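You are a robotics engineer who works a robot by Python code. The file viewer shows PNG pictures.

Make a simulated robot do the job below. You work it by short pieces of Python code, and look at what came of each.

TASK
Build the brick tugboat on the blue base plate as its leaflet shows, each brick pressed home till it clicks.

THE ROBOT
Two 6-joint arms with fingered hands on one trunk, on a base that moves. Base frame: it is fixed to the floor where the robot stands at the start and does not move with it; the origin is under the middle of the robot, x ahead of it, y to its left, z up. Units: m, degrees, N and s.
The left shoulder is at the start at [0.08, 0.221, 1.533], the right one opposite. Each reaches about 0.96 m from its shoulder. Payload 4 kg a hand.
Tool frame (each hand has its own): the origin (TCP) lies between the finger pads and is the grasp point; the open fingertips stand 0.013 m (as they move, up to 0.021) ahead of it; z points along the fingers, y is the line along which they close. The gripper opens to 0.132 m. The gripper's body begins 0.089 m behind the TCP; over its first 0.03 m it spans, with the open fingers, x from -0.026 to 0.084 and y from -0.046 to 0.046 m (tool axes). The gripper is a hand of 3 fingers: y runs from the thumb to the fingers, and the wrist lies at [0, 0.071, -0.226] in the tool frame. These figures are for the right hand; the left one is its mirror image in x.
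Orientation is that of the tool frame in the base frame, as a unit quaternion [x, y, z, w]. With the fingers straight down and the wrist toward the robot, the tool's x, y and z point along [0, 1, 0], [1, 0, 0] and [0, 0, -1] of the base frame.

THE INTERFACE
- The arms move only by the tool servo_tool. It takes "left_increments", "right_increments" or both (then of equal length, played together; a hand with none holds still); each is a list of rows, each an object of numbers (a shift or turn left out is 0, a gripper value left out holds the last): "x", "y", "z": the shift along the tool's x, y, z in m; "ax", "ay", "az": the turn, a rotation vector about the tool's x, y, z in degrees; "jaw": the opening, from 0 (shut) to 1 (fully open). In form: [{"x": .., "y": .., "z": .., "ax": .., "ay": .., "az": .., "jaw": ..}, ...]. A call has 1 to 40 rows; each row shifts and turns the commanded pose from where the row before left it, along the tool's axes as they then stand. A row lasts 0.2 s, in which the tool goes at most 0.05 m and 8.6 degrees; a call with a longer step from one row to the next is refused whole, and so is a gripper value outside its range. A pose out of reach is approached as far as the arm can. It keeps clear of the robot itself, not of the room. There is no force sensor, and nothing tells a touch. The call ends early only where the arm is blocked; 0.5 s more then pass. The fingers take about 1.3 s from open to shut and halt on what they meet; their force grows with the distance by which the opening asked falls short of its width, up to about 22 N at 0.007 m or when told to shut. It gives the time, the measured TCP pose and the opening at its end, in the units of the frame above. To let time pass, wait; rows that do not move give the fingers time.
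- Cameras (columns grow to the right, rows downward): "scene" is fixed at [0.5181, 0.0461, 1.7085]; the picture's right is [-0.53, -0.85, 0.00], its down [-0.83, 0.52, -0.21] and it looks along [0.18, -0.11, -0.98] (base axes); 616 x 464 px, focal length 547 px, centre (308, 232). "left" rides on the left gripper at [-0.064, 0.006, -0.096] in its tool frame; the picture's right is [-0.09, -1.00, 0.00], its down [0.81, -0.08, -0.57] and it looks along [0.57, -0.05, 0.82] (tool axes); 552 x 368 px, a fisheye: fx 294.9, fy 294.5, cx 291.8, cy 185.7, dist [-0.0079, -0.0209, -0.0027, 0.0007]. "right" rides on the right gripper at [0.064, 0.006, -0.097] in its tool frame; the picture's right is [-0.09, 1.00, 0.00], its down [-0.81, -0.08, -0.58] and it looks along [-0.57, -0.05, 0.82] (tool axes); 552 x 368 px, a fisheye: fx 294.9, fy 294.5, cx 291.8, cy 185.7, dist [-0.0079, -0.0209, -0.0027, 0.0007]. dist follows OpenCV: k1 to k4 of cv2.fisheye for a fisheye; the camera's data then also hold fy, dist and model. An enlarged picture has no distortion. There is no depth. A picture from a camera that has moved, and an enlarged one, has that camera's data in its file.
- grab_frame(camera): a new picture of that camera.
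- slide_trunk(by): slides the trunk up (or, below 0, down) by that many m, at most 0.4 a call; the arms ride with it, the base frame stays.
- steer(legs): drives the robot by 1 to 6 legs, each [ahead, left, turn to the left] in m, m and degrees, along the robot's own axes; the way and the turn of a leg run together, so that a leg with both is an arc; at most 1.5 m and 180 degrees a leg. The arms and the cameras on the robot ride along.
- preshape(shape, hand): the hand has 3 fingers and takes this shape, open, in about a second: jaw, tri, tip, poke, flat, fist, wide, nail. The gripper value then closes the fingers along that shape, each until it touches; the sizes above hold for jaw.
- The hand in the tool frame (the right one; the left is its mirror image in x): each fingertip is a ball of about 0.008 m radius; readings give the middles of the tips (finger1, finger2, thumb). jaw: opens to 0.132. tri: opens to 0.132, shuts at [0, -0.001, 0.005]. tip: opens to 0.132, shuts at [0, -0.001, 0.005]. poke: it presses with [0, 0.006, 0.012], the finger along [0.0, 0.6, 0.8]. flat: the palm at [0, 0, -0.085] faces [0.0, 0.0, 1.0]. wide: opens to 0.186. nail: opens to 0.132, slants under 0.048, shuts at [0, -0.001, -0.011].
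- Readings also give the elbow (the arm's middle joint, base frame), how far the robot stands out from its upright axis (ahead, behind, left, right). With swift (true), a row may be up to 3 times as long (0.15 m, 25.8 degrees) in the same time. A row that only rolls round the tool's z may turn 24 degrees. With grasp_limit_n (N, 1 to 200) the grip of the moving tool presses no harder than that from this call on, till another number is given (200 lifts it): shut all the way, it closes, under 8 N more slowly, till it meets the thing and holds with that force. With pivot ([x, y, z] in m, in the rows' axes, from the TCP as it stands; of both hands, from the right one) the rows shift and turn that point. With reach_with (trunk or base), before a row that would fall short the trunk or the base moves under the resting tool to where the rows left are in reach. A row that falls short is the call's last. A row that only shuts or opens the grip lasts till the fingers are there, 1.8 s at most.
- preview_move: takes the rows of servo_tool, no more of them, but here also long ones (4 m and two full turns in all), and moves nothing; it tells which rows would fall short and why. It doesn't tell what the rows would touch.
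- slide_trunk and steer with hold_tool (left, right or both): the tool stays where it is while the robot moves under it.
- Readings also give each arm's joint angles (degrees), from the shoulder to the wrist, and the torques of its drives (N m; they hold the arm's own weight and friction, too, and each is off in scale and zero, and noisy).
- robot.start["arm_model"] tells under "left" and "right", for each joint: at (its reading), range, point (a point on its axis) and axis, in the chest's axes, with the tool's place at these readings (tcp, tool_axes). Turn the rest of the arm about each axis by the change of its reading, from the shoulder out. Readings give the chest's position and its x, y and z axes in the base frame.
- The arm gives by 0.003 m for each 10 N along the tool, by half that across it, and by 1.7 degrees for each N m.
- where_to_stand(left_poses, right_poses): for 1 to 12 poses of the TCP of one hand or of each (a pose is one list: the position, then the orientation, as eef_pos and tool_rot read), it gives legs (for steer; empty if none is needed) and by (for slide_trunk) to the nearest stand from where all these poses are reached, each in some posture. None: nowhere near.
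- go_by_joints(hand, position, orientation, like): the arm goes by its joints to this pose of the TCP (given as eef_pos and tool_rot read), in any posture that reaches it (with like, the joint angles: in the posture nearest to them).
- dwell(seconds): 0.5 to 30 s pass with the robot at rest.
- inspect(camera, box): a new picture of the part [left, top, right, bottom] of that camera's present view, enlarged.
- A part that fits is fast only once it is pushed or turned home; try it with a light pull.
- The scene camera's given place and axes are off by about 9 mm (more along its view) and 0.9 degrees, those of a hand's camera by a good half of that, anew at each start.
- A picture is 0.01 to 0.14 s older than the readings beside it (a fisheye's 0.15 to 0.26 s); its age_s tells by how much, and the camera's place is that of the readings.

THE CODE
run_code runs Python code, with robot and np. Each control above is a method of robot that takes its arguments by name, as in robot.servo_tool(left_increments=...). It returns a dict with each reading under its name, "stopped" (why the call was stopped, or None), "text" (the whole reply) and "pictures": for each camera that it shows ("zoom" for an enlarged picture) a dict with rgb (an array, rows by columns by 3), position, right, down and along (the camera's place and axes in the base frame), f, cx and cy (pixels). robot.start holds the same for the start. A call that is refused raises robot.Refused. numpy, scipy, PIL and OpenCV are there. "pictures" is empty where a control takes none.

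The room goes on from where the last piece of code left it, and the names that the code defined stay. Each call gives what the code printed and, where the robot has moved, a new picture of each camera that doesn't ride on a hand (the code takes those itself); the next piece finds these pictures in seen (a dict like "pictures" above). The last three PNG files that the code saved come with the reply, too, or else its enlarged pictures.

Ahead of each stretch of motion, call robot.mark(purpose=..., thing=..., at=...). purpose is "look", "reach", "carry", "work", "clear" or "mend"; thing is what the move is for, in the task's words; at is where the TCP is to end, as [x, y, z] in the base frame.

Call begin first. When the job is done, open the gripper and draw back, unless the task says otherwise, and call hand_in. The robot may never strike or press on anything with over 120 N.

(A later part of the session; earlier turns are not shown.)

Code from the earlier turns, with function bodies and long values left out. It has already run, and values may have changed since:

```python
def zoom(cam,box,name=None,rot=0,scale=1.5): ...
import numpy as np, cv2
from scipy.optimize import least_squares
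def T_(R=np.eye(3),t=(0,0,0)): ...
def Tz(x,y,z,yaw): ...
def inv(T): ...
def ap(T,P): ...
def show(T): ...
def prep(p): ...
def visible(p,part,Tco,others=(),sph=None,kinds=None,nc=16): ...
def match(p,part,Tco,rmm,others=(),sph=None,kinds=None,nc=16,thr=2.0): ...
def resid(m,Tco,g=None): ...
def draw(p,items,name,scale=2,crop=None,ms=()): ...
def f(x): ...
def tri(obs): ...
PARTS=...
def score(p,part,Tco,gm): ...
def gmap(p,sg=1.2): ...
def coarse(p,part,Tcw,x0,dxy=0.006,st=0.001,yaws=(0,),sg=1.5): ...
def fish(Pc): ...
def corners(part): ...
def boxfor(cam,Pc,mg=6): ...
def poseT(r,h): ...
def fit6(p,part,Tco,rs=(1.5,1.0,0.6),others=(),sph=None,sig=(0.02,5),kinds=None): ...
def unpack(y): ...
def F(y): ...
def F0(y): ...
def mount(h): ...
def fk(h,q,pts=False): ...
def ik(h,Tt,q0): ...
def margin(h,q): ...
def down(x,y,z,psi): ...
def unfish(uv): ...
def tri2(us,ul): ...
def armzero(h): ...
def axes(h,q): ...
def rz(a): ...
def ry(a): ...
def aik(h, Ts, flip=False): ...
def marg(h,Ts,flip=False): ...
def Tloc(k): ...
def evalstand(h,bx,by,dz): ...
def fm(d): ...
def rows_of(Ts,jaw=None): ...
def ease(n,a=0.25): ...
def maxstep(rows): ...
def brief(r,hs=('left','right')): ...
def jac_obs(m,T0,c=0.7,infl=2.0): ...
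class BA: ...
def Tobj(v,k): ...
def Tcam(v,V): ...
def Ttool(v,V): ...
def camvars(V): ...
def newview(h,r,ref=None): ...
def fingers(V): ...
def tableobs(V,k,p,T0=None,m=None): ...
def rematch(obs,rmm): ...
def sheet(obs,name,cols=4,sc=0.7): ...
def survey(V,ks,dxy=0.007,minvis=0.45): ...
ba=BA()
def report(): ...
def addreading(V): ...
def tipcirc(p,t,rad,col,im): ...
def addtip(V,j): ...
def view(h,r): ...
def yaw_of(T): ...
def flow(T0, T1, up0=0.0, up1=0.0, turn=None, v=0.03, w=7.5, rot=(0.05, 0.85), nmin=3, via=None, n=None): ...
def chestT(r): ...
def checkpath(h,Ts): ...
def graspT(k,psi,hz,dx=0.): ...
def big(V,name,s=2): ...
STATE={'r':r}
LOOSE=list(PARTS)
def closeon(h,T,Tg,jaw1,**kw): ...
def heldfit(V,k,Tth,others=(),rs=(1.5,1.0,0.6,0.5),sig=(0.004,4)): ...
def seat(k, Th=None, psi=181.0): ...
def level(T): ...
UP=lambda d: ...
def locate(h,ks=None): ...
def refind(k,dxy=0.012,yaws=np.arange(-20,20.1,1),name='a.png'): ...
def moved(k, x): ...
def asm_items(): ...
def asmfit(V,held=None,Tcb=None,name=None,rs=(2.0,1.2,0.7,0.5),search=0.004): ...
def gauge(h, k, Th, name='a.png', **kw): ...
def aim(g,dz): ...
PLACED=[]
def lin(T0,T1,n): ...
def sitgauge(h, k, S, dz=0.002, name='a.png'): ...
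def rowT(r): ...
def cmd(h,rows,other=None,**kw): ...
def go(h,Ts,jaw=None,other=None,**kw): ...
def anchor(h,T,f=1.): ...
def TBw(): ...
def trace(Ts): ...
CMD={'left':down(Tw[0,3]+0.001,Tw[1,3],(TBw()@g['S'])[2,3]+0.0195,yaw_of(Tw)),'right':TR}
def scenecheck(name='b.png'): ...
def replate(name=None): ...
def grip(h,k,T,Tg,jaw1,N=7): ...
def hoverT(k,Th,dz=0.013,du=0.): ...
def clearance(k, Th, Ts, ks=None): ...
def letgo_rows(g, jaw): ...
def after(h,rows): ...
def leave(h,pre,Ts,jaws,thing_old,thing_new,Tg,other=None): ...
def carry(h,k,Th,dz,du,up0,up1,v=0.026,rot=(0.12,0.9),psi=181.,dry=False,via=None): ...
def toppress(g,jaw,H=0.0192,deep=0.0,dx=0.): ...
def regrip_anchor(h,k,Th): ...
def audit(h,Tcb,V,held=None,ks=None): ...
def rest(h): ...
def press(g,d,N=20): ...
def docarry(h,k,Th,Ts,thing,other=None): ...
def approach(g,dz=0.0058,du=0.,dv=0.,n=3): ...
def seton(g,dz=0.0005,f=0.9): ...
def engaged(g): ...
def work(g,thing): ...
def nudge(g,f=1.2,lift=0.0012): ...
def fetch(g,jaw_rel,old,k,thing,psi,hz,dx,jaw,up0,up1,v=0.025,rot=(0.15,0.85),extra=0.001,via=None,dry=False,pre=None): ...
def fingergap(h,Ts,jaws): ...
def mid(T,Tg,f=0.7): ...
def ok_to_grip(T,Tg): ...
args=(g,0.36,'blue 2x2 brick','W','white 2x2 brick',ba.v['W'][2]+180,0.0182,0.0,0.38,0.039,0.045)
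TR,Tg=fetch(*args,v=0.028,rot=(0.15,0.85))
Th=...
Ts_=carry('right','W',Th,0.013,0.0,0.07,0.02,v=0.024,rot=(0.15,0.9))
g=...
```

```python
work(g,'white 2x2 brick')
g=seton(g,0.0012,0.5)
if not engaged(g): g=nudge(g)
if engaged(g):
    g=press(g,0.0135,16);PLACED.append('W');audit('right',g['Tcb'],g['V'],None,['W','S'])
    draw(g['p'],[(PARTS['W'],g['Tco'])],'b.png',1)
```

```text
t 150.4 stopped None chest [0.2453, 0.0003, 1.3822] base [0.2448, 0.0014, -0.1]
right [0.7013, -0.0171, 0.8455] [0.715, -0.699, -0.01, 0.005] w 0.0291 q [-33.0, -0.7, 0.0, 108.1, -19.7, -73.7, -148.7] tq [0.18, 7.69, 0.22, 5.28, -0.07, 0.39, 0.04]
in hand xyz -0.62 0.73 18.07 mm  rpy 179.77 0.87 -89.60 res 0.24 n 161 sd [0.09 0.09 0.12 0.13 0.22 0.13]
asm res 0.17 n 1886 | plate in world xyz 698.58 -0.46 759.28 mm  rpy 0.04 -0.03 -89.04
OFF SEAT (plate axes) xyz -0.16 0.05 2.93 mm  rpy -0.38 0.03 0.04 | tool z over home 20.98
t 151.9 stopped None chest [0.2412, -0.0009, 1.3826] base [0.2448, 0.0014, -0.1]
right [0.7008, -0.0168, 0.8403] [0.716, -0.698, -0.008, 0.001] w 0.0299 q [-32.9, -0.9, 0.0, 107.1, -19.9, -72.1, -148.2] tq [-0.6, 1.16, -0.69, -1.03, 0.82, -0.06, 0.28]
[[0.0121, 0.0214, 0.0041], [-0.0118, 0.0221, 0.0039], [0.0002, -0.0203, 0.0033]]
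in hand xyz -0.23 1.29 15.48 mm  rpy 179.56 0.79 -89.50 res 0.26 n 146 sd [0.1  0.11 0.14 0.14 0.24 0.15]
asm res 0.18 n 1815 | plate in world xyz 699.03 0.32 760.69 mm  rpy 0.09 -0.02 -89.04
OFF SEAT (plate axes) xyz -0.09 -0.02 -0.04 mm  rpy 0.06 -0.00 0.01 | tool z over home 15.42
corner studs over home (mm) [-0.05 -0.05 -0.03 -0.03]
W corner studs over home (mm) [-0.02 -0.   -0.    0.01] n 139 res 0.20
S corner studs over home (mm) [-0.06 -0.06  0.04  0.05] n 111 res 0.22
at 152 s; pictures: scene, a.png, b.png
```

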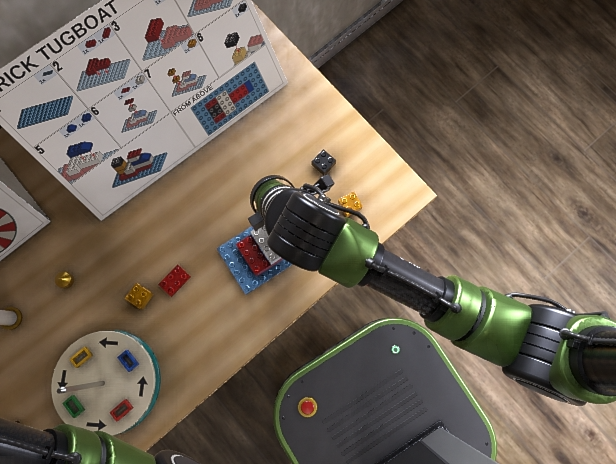

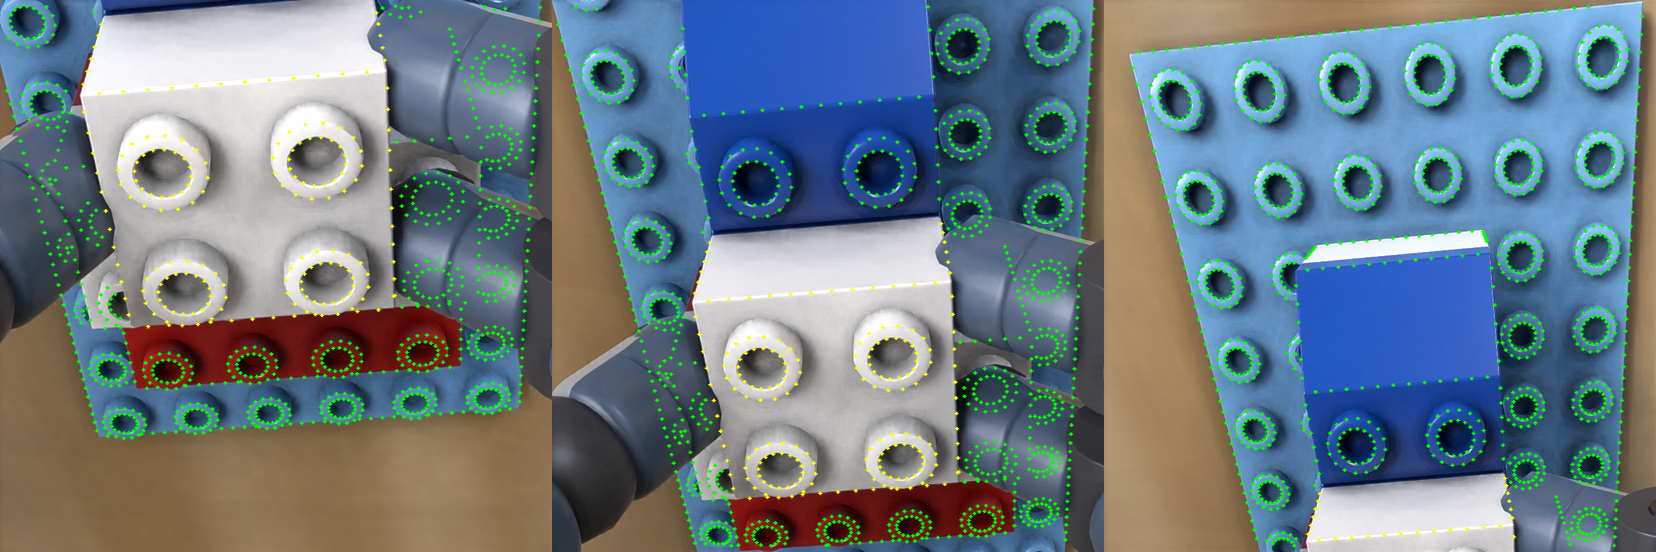

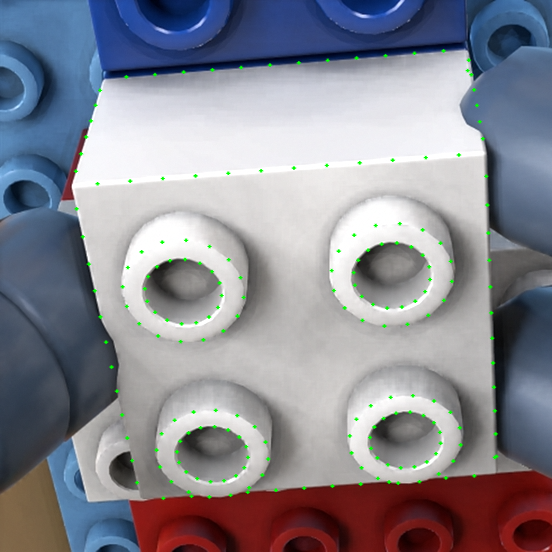

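```python
args=(g,0.36,'white 2x2 brick','P','thin red 2x3 plate',ba.v['P'][2]+270,0.0128,-0.0075,0.36,0.034,0.045)
TR,Tg=fetch(*args,v=0.026,rot=(0.2,0.8),extra=0.003)
replate('b.png')
```

```text
unload 10.0 mm
right rows 14 margin 22.3 at 2 q [-33.0, 1.0, 0.0, 109.0, -20.0, -76.0, -150.0]
[[0.701, -0.016, 0.841], [0.701, -0.016, 0.848], [0.702, -0.014, 0.862], [0.704, 0.004, 0.87], [0.708, 0.028, 0.869], [0.712, 0.052, 0.865], [0.716, 0.075, 0.86], [0.719, 0.098, 0.854], [0.723, 0.121, 0.847], [0.727, 0.144, 0.84], [0.73, 0.166, 0.83], [0.733, 0.185, 0.815], [0.735, 0.193, 0.796], [0.735, 0.194, 0.782], [0.735, 0.194, 0.776]]
finger gaps {'B': (11.9, 0), 'W': (7.0, 0), 'P': (8.7, 13)}
t 153.9 stopped None chest [0.2445, 0.0001, 1.3823] base [0.2448, 0.0015, -0.1]
right [0.7015, -0.0167, 0.8392] [0.717, -0.698, -0.009, 0.004] w 0.0471 q [-33.1, -1.0, 0.0, 107.4, -19.9, -72.6, -148.2] tq [1.0, 8.39, -0.54, 7.36, -0.11, 0.21, 0.01]
t 157.4 stopped None chest [0.246, 0.0012, 1.3816] base [0.2448, 0.0014, -0.1]
right [0.7334, 0.1939, 0.7781] [0.797, -0.603, -0.004, -0.001] w 0.0474 q [-49.1, 22.8, 0.0, 65.6, -24.8, -55.7, -138.6] tq [0.62, 14.86, -0.3, 7.03, -0.22, 0.31, -0.05]
tool xyz 733.93 194.64 776.89 mm  rpy 179.95 0.47 -74.17 psi -164.16 sd [0.05 0.02 0.09 0.07 0.06 0.03] ['P', 'Y2']
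   lag (tool axes, mm/deg) [-0.86  0.5  -1.02 -0.05 -0.47 -0.23]
off goal xyz -0.86 0.50 -4.02 mm  rpy -0.05 -0.47 -0.23
[[0.0116, 0.031, 0.0053], [-0.0118, 0.0315, 0.0043], [0.0001, -0.0334, 0.0039]]
plate was [ 6.99800e-01  2.00000e-04 -8.89873e+01] now [ 7.00000e-01  6.00000e-04 -8.89856e+01] res 0.20
at 158 s; pictures: scene, a.png, b.png
```

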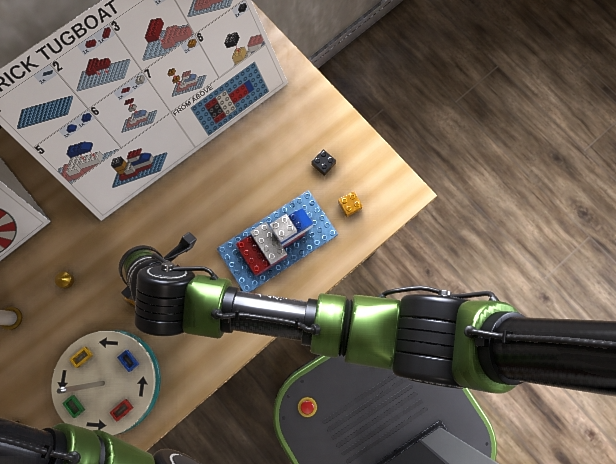

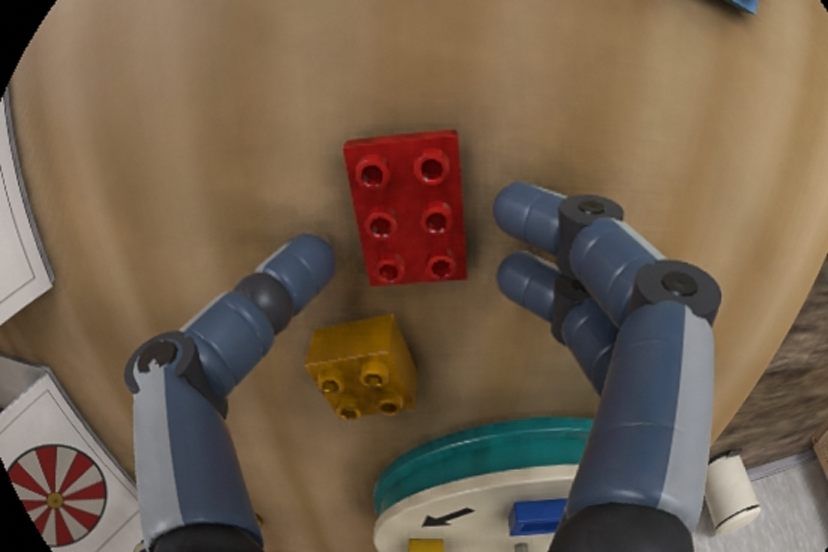

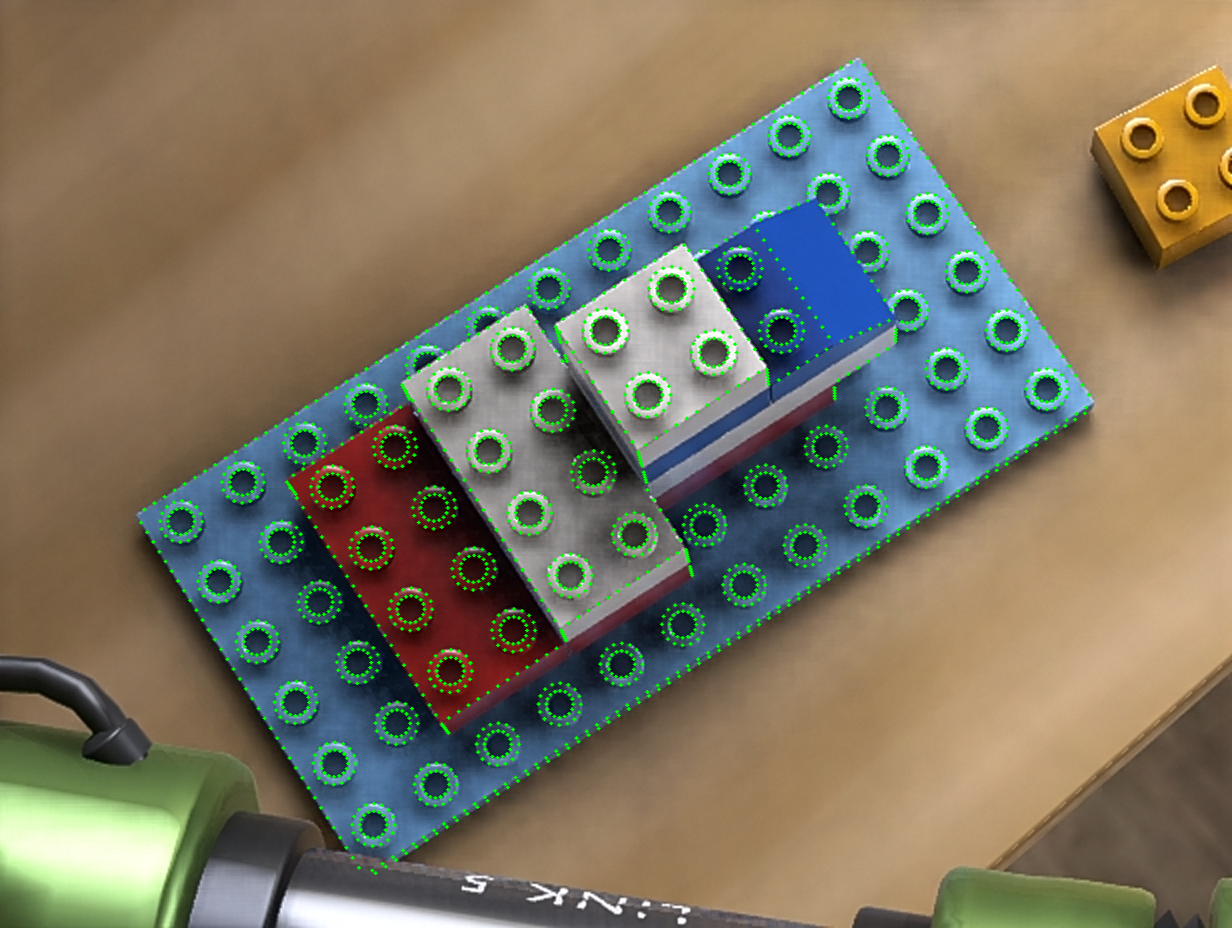

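```python
T1=UP(-0.0007)@Tg;Ts=lin(TR,T1,2)
r=cmd('right',rows_of(Ts,[0.29,0.29])+[{'z':0.0,'jaw':0.29},{'jaw':0.0}],grasp_limit_n=5);rest('right');print(r['right_fingertips'])
LOOSE.remove('P')
V,n,TR=locate('right')
Th,p,Tco,m=heldfit(V,'P',inv(TR)@Tobj(ba.v,'P'),rs=(2.5,1.5,1.0,0.6,0.5));draw(p,[(PARTS['P'],Tco)],'a.png',1.8);print('world',show(TR@Th))
```

```text
t 159.4 stopped None chest [0.2456, 0.0011, 1.3816] base [0.2448, 0.0014, -0.1]
right [0.734, 0.1951, 0.7749] [0.795, -0.607, -0.001, -0.001] w 0.0321 q [-49.2, 23.2, 0.0, 64.2, -25.8, -55.2, -137.4] tq [0.42, 13.71, -0.08, 6.78, -0.29, 0.2, 0.08]
[[0.0119, 0.0236, 0.0038], [-0.0119, 0.0232, 0.0038], [-0.0001, -0.0221, 0.0031]]
tool xyz 734.73 194.63 773.83 mm  rpy -179.79 0.06 -74.73 psi -164.73 sd [0.15 0.08 0.15 0.08 0.08 0.08] ['Y2']
in hand xyz 8.49 0.54 13.63 mm  rpy 179.70 0.09 -0.66 res 0.27 n 229 sd [0.09 0.05 0.14 0.27 0.17 0.09]
world xyz 736.49 186.33 760.18 mm  rpy -0.08 -0.03 -74.07
at 160 s; pictures: scene, a.png
```

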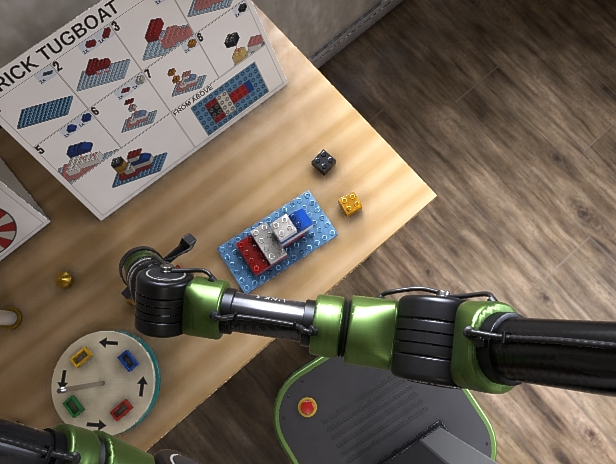

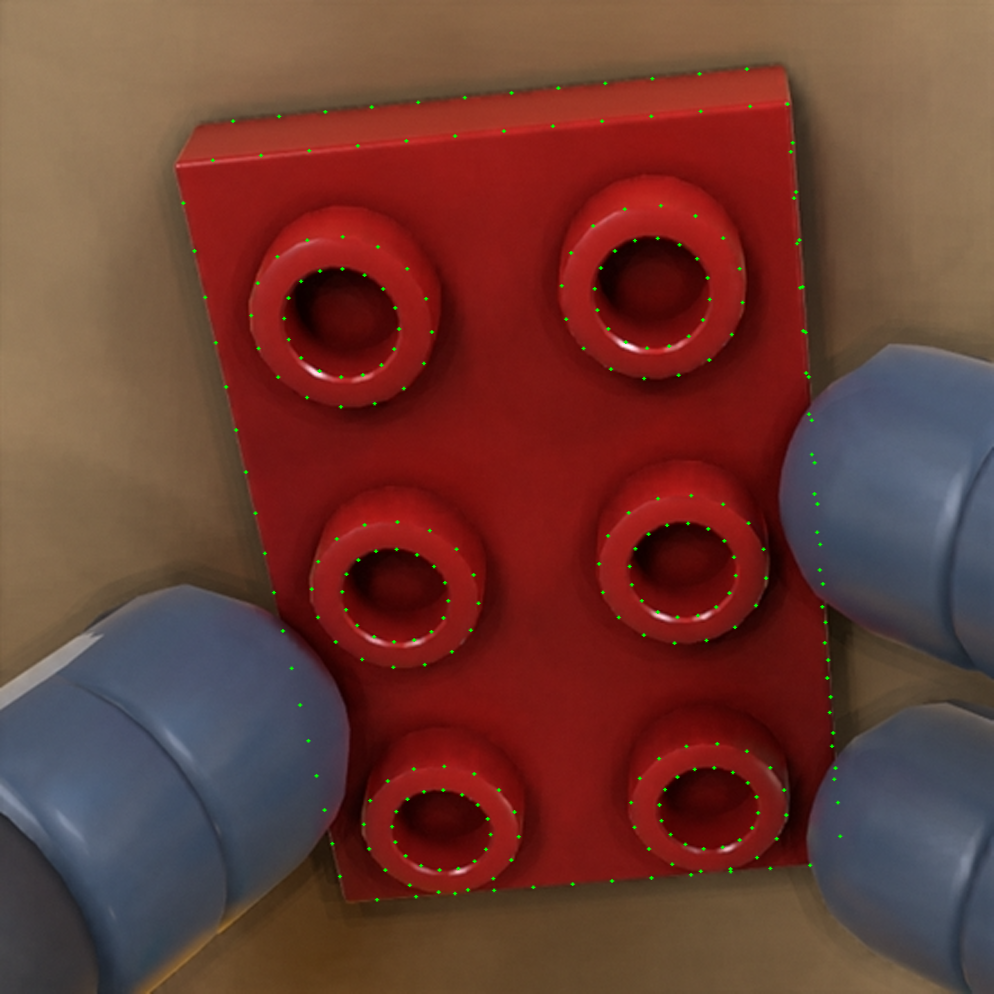

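```python
robot.mark(purpose='carry',thing='thin red 2x3 plate',at=(seat('P',Th)@inv(Th))[:3,3].tolist())
r=cmd('right',[{'z':-0.003},{'z':-0.005},{'z':-0.005}]);rest('right');print(r['right_fingertips'])
V,n,TR=locate('right');anchor('right',TR,0.5)
Th2,p,Tco,m=heldfit(V,'P',Th,rs=(2.5,1.5,1.0,0.6,0.5));draw(p,[(PARTS['P'],Tco)],'a.png',1.8);print('world',show(TR@Th2))
```

```text
t 161.3 stopped None chest [0.246, 0.0018, 1.3816] base [0.2448, 0.0014, -0.1]
right [0.7339, 0.1938, 0.785] [0.795, -0.607, 0.0, 0.0] w 0.0179 q [-49.2, 22.7, 0.0, 66.9, -25.2, -57.1, -138.6] tq [-0.58, 15.8, -0.09, 6.83, -0.3, 0.09, 0.08]
[[0.0126, 0.0169, 0.0047], [-0.0114, 0.0162, 0.005], [-0.0001, -0.0157, 0.0034]]
tool xyz 734.77 194.01 783.92 mm  rpy -179.87 0.07 -74.72 psi -164.72 sd [0.25 0.1  0.25 0.09 0.09 0.08] ['Y2']
   lag (tool axes, mm/deg) [-0.04 -0.14  1.25  0.13 -0.07  0.33]
in hand xyz 9.59 0.89 14.18 mm  rpy 179.89 6.98 3.05 res 1.17 n 54 sd [0.25 0.26 0.64 0.97 0.74 0.38]
world xyz 736.46 184.55 769.73 mm  rpy 0.02 -6.90 -77.79
at 162 s; pictures: scene, a.png
```

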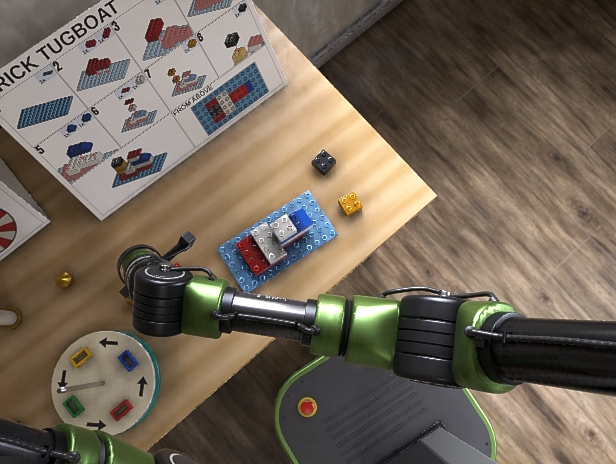

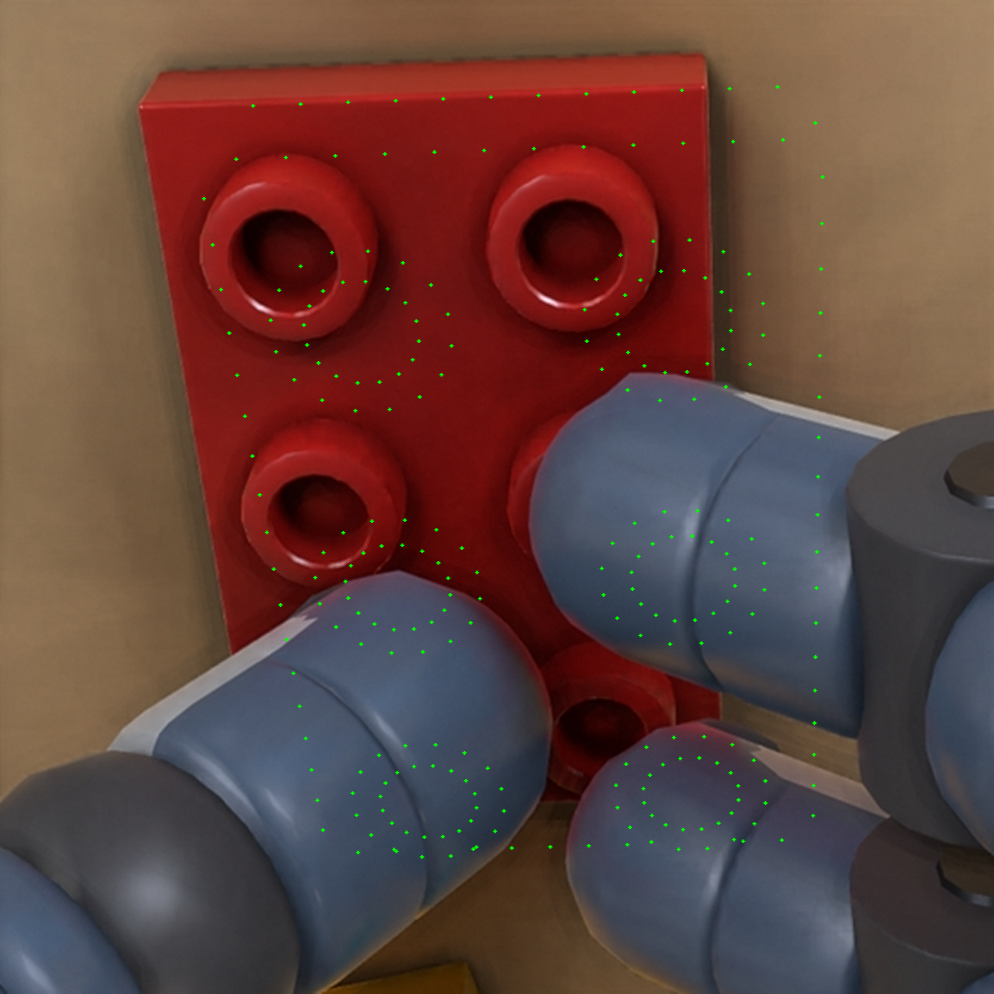

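```python
robot.mark(purpose='mend',thing='thin red 2x3 plate',at=[0.735,0.194,0.796])
r=cmd('right',[{'z':-0.005,'jaw':0.2},{'z':-0.007,'jaw':0.3}])
r=robot.preshape(shape='nail',hand='right');STATE['r']=r;brief(r,['right']);print(r['right_fingertips'],r['right_shape'])
r=cmd('right',[{'jaw':0.32}]);rest('right');print(r['right_fingertips'])
LOOSE.append('P')
V,n,TR=locate('right',['Y2']);big(V,'b.png',2)
```

```text
t 163.3 stopped None chest [0.2459, 0.0018, 1.3816] base [0.2448, 0.0014, -0.1]
right [0.7343, 0.1923, 0.7952] [0.795, -0.607, 0.0, 0.0] w 0.0388 q [-49.2, 22.6, 0.0, 69.1, -24.7, -59.0, -139.6] tq [0.01, 15.57, -0.22, 7.03, -0.29, 0.18, 0.0]
t 164.2 stopped None chest [0.246, 0.0019, 1.3816] base [0.2448, 0.0014, -0.1]
right [0.7344, 0.1923, 0.7953] [0.795, -0.607, 0.0, 0.0] w 0.1314 q [-49.2, 22.6, 0.0, 69.1, -24.7, -59.0, -139.6] tq [-0.55, 15.0, -0.16, 7.12, -0.28, 0.18, 0.06]
[[0.0116, 0.0726, 0.0061], [-0.0116, 0.0713, 0.0066], [0.0002, -0.0735, 0.0048]] nail
t 166.1 stopped None chest [0.246, 0.0019, 1.3816] base [0.2448, 0.0014, -0.1]
right [0.7344, 0.1923, 0.7952] [0.795, -0.607, 0.0, 0.0] w 0.0426 q [-49.2, 22.6, 0.0, 69.1, -24.7, -59.0, -139.6] tq [-0.44, 15.67, -0.3, 7.02, -0.27, 0.29, 0.01]
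[[0.0121, 0.0289, -0.0108], [-0.0124, 0.0292, -0.0117], [0.0008, -0.0311, -0.012]]
tool xyz 734.98 193.76 796.38 mm  rpy -179.83 -0.00 -74.65 psi -164.65 sd [0.13 0.09 0.16 0.08 0.08 0.07] ['Y2']
at 166 s; pictures: scene, b.png
```

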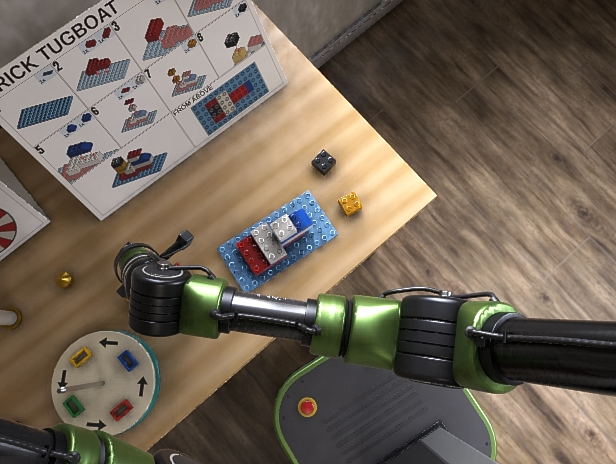

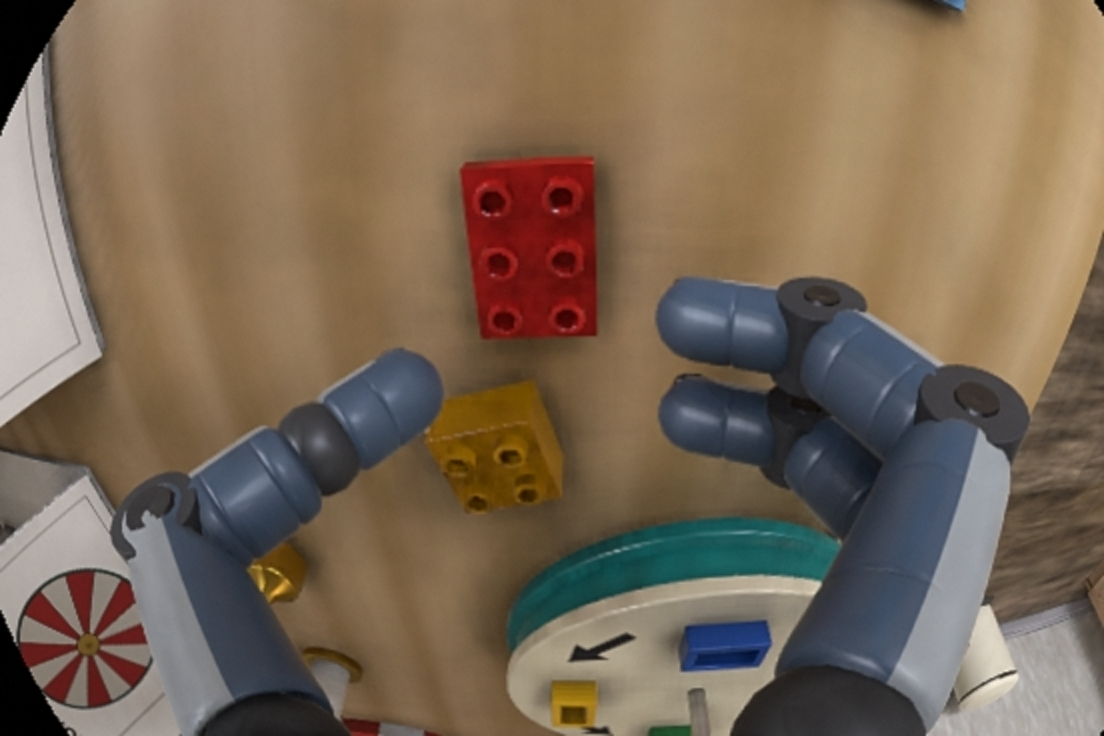

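```python
def refind_hand(V,k,dxy=0.008,yaws=np.arange(-8,8.1,1)):
    Tcw=inv(Tcam(ba.v,V));x0=ba.v[k];z=ba.v['zt'][0];h=V['cam']
    p=zoom(h,boxfor(h,ap(Tcw@Tobj(ba.v,k),corners(PARTS[k])),22))
    sc,x=coarse(p,PARTS[k],Tcw,[x0[0],x0[1],z,x0[2]],dxy,0.0005,yaws)
    for rmm in(1.2,0.8,0.5):
        m=match(p,PARTS[k],Tcw@Tz(*x),rmm,sph=fingers(V))
        s=least_squares(lambda y:resid(m,Tcw@Tz(y[0],y[1],z,y[2]))*m['w'],[x[0],x[1],x[3]],loss='cauchy',f_scale=0.5,x_scale=[.001,.001,1]);x=[s.x[0],s.x[1],z,s.x[2]]
    print(k,'was',x0.round(4),'now',s.x.round(4),'res',np.median(abs(s.fun)).round(2));moved(k,s.x)
refind_hand(V,'P');anchor('right',TR,0.6)
Tg=graspT('P',ba.v['P'][2]+270,-0.003,-0.0065)@T_(t=(0,0.0006,0))
Ts_=flow(CMD['right'],Tg,0,0.015,v=0.011,rot=(0.05,0.6));trace(Ts_)
robot.mark(purpose='mend',thing='thin red 2x3 plate',at=Tg[:3,3].tolist())
r=go('right',Ts_);rest('right');print(r['right_fingertips'])
V,n,TR=locate('right');print('off goal',show(inv(Tg)@TR));big(V,'b.png',2)
```

```text
P was [  0.7367   0.1867 -74.3938] now [  0.7419   0.1871 -78.1118] res 0.26
   lag (tool axes, mm/deg) [ 0.27 -0.22  0.17  0.1   0.04  0.09]
[[0.735, 0.194, 0.796], [0.736, 0.194, 0.791], [0.738, 0.194, 0.782], [0.739, 0.193, 0.772], [0.74, 0.193, 0.762], [0.74, 0.193, 0.757]]
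t 167.8 stopped None chest [0.2456, 0.0017, 1.3817] base [0.2448, 0.0014, -0.1]
right [0.7395, 0.1938, 0.7586] [0.779, -0.628, 0.001, 0.0] w 0.042 q [-49.1, 24.7, 0.0, 59.3, -28.7, -53.6, -132.3] tq [0.61, 13.75, -0.18, 5.42, -0.09, 0.03, 0.19]
[[0.0121, 0.0289, -0.0108], [-0.0124, 0.0292, -0.0117], [0.0002, -0.0303, -0.0118]]
tool xyz 740.05 193.39 757.87 mm  rpy -179.68 0.07 -77.70 psi -167.70 sd [0.07 0.03 0.08 0.07 0.06 0.03] ['Y2', 'P']
off goal xyz -0.02 -0.03 -0.79 mm  rpy 0.32 -0.07 -0.41
at 168 s; pictures: scene, b.png
```

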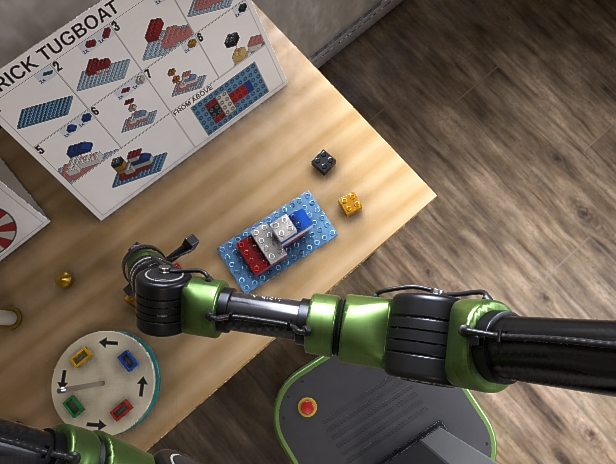

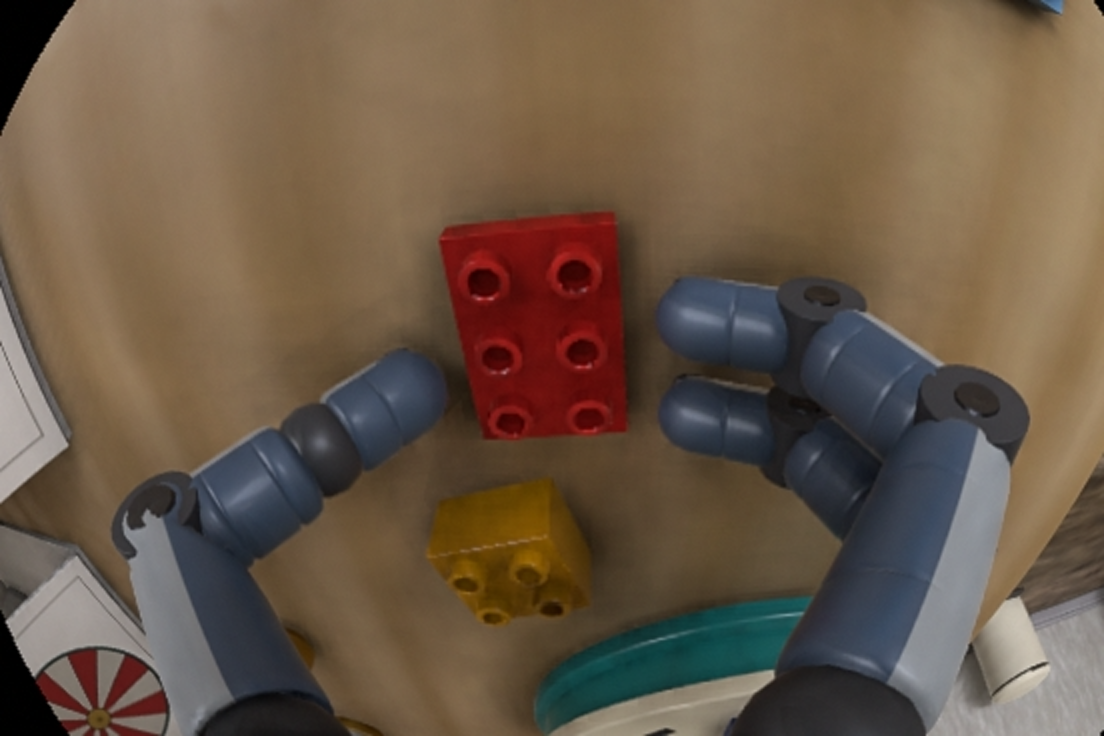

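```python
r=cmd('right',[{'jaw':0.0}],grasp_limit_n=5);rest('right');print(r['right_fingertips'])
LOOSE.remove('P')
V,n,TR=locate('right')
Th,p,Tco,m=heldfit(V,'P',inv(TR)@Tobj(ba.v,'P'),rs=(2.5,1.5,1.0,0.6,0.5));draw(p,[(PARTS['P'],Tco)],'a.png',1.8);print('world',show(TR@Th))
```

```text
t 169.4 stopped None chest [0.2458, 0.0019, 1.3816] base [0.2448, 0.0015, -0.1]
right [0.7399, 0.1941, 0.7582] [0.779, -0.628, 0.001, 0.0] w 0.0272 q [-49.1, 24.8, 0.0, 59.2, -28.7, -53.5, -132.3] tq [-0.35, 13.72, -0.29, 5.79, 0.01, -0.19, 0.02]
[[0.0122, 0.0207, -0.0114], [-0.0119, 0.0206, -0.0108], [-0.0001, -0.0221, -0.0135]]
tool xyz 740.30 193.61 757.87 mm  rpy -179.79 -0.02 -77.75 psi -167.75 sd [0.15 0.08 0.13 0.07 0.08 0.08] ['Y2']
in hand xyz 6.70 -0.85 -2.34 mm  rpy 179.74 -0.03 0.19 res 0.24 n 234 sd [0.1  0.05 0.13 0.23 0.16 0.09]
world xyz 742.54 187.25 760.22 mm  rpy -0.05 0.01 -77.94
at 170 s; pictures: scene, a.png
```

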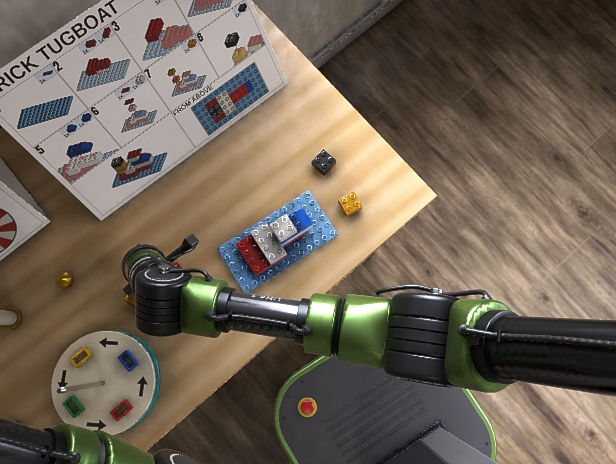

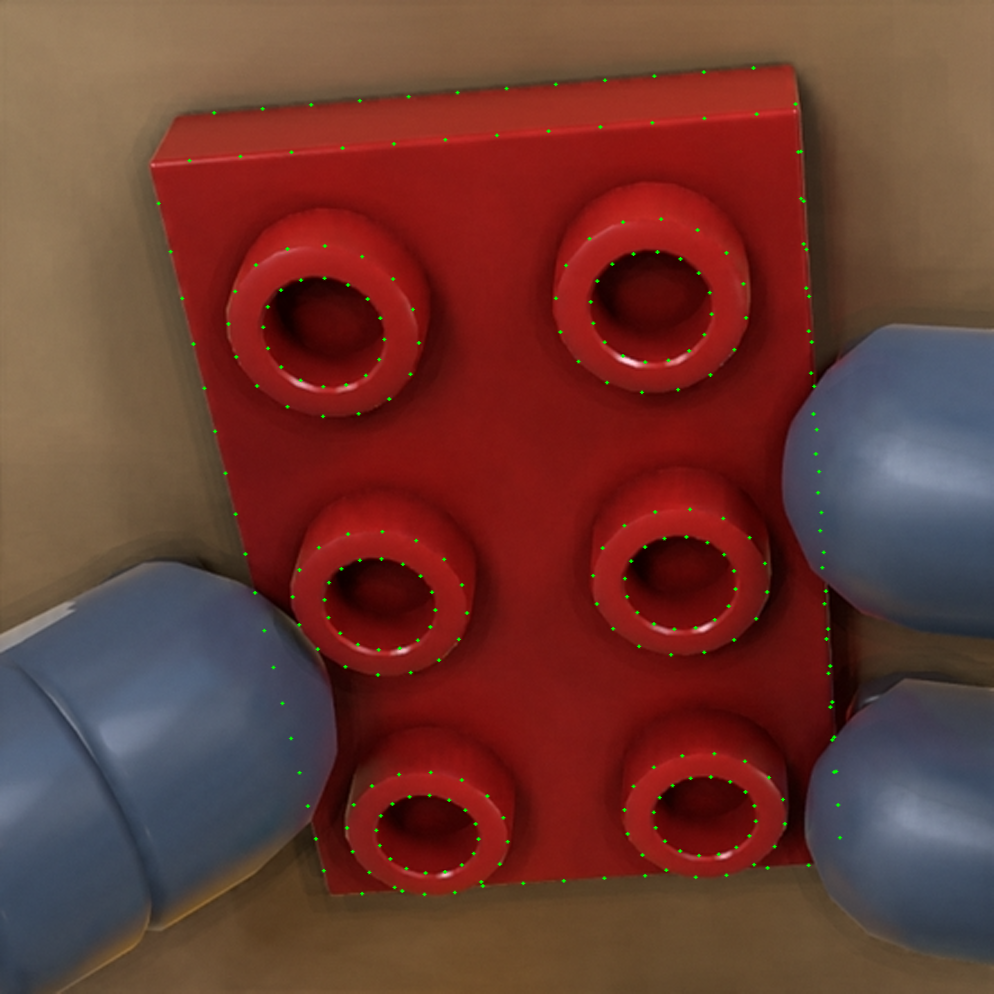

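```python
robot.mark(purpose='carry',thing='thin red 2x3 plate',at=(seat('P',Th)@inv(Th))[:3,3].tolist())
r=cmd('right',[{'z':-0.004},{'z':-0.006},{'z':-0.006}]);rest('right');print(r['right_fingertips'])
V,n,TR=locate('right');anchor('right',TR,0.5)
Th2,p,Tco,m=heldfit(V,'P',Th,rs=(2.5,1.5,1.0,0.6,0.5));draw(p,[(PARTS['P'],Tco)],'a.png',1.8);print('world',show(TR@Th2))
```

```text
t 170.9 stopped None chest [0.246, 0.0019, 1.3816] base [0.2448, 0.0014, -0.1]
right [0.7386, 0.1918, 0.7726] [0.779, -0.628, 0.0, 0.001] w 0.0111 q [-49.1, 24.0, 0.0, 63.0, -27.6, -56.3, -134.2] tq [0.07, 15.81, -0.42, 7.6, -0.24, 0.13, 0.01]
[[0.0117, 0.0136, -0.0108], [-0.0117, 0.0124, -0.0105], [-0.0005, -0.0151, -0.0122]]
tool xyz 737.53 192.52 772.38 mm  rpy 179.99 -0.26 -77.72 psi -167.72 sd [0.74 0.74 0.74 0.1  0.1  0.1 ] []
   lag (tool axes, mm/deg) [ 0.32  2.61  0.7  -0.01  0.26 -0.39]
in hand xyz 5.50 -2.47 -0.19 mm  rpy 178.60 1.51 1.65 res 0.99 n 56 sd [0.22 0.11 0.31 0.62 0.7  0.32]
world xyz 741.12 187.67 772.59 mm  rpy -1.41 -1.78 -79.37
at 172 s; pictures: scene, a.png
```

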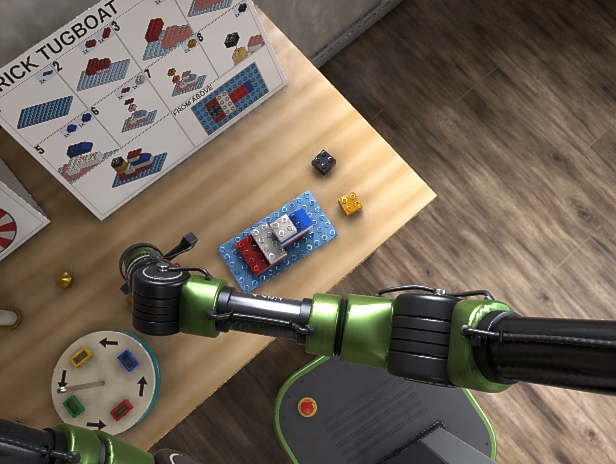

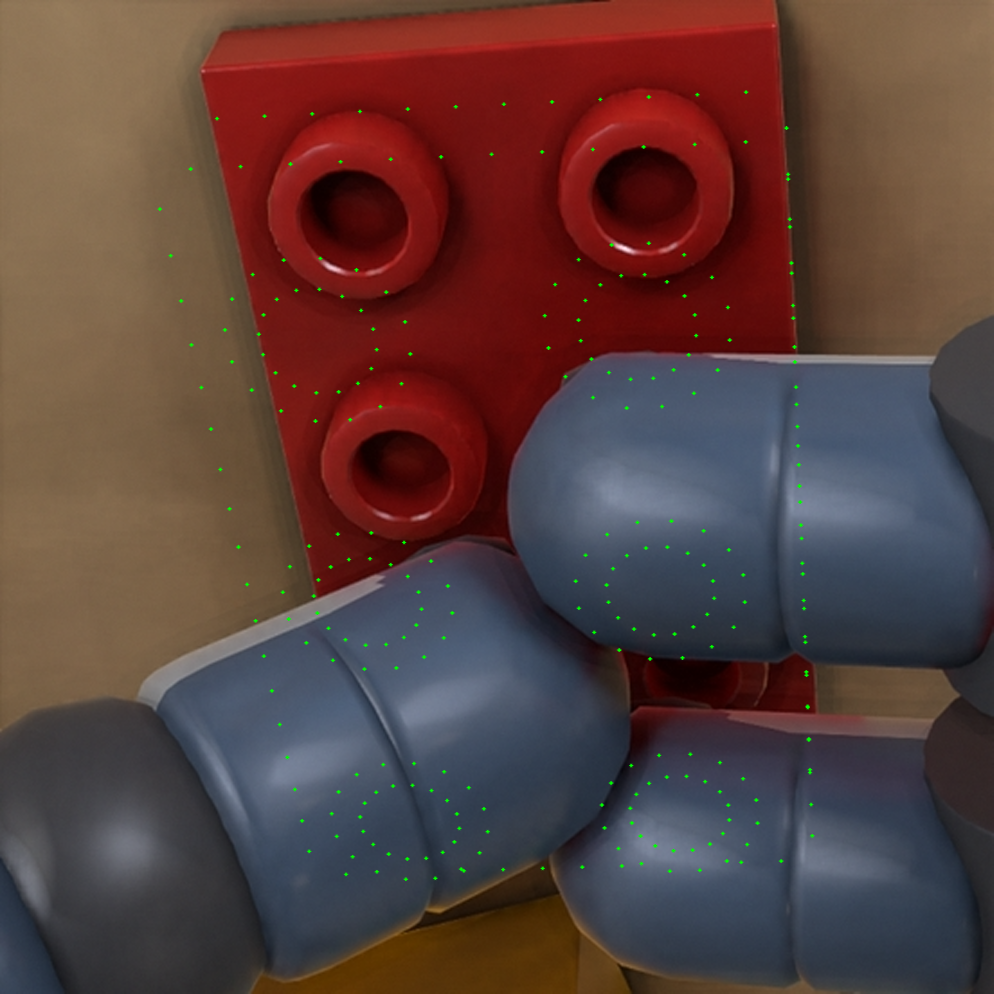

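```python
LOOSE.append('P')
VLp=view('left',STATE['r']);big(VLp,'a.png',1.5)
tips=ap(poseT(STATE['r'],'right'),STATE['r']['right_fingertips'])
Pc=ap(inv(Tcam(ba.v,VLp)),tips);print(fish(Pc))
b=boxfor('left',Pc,28);print(b)
if b: zoom('left',b,'b.png',0,1.8)
zoom('right',[200,110,420,260],'c.png',0,1.8);
```

```text
[[125.59639944 151.89965564]
 [134.87654377 143.8878963 ]
 [134.07069034 152.86309898]]
[97, 115, 163, 181]
at 172 s; pictures: a.png, b.png, c.png
```

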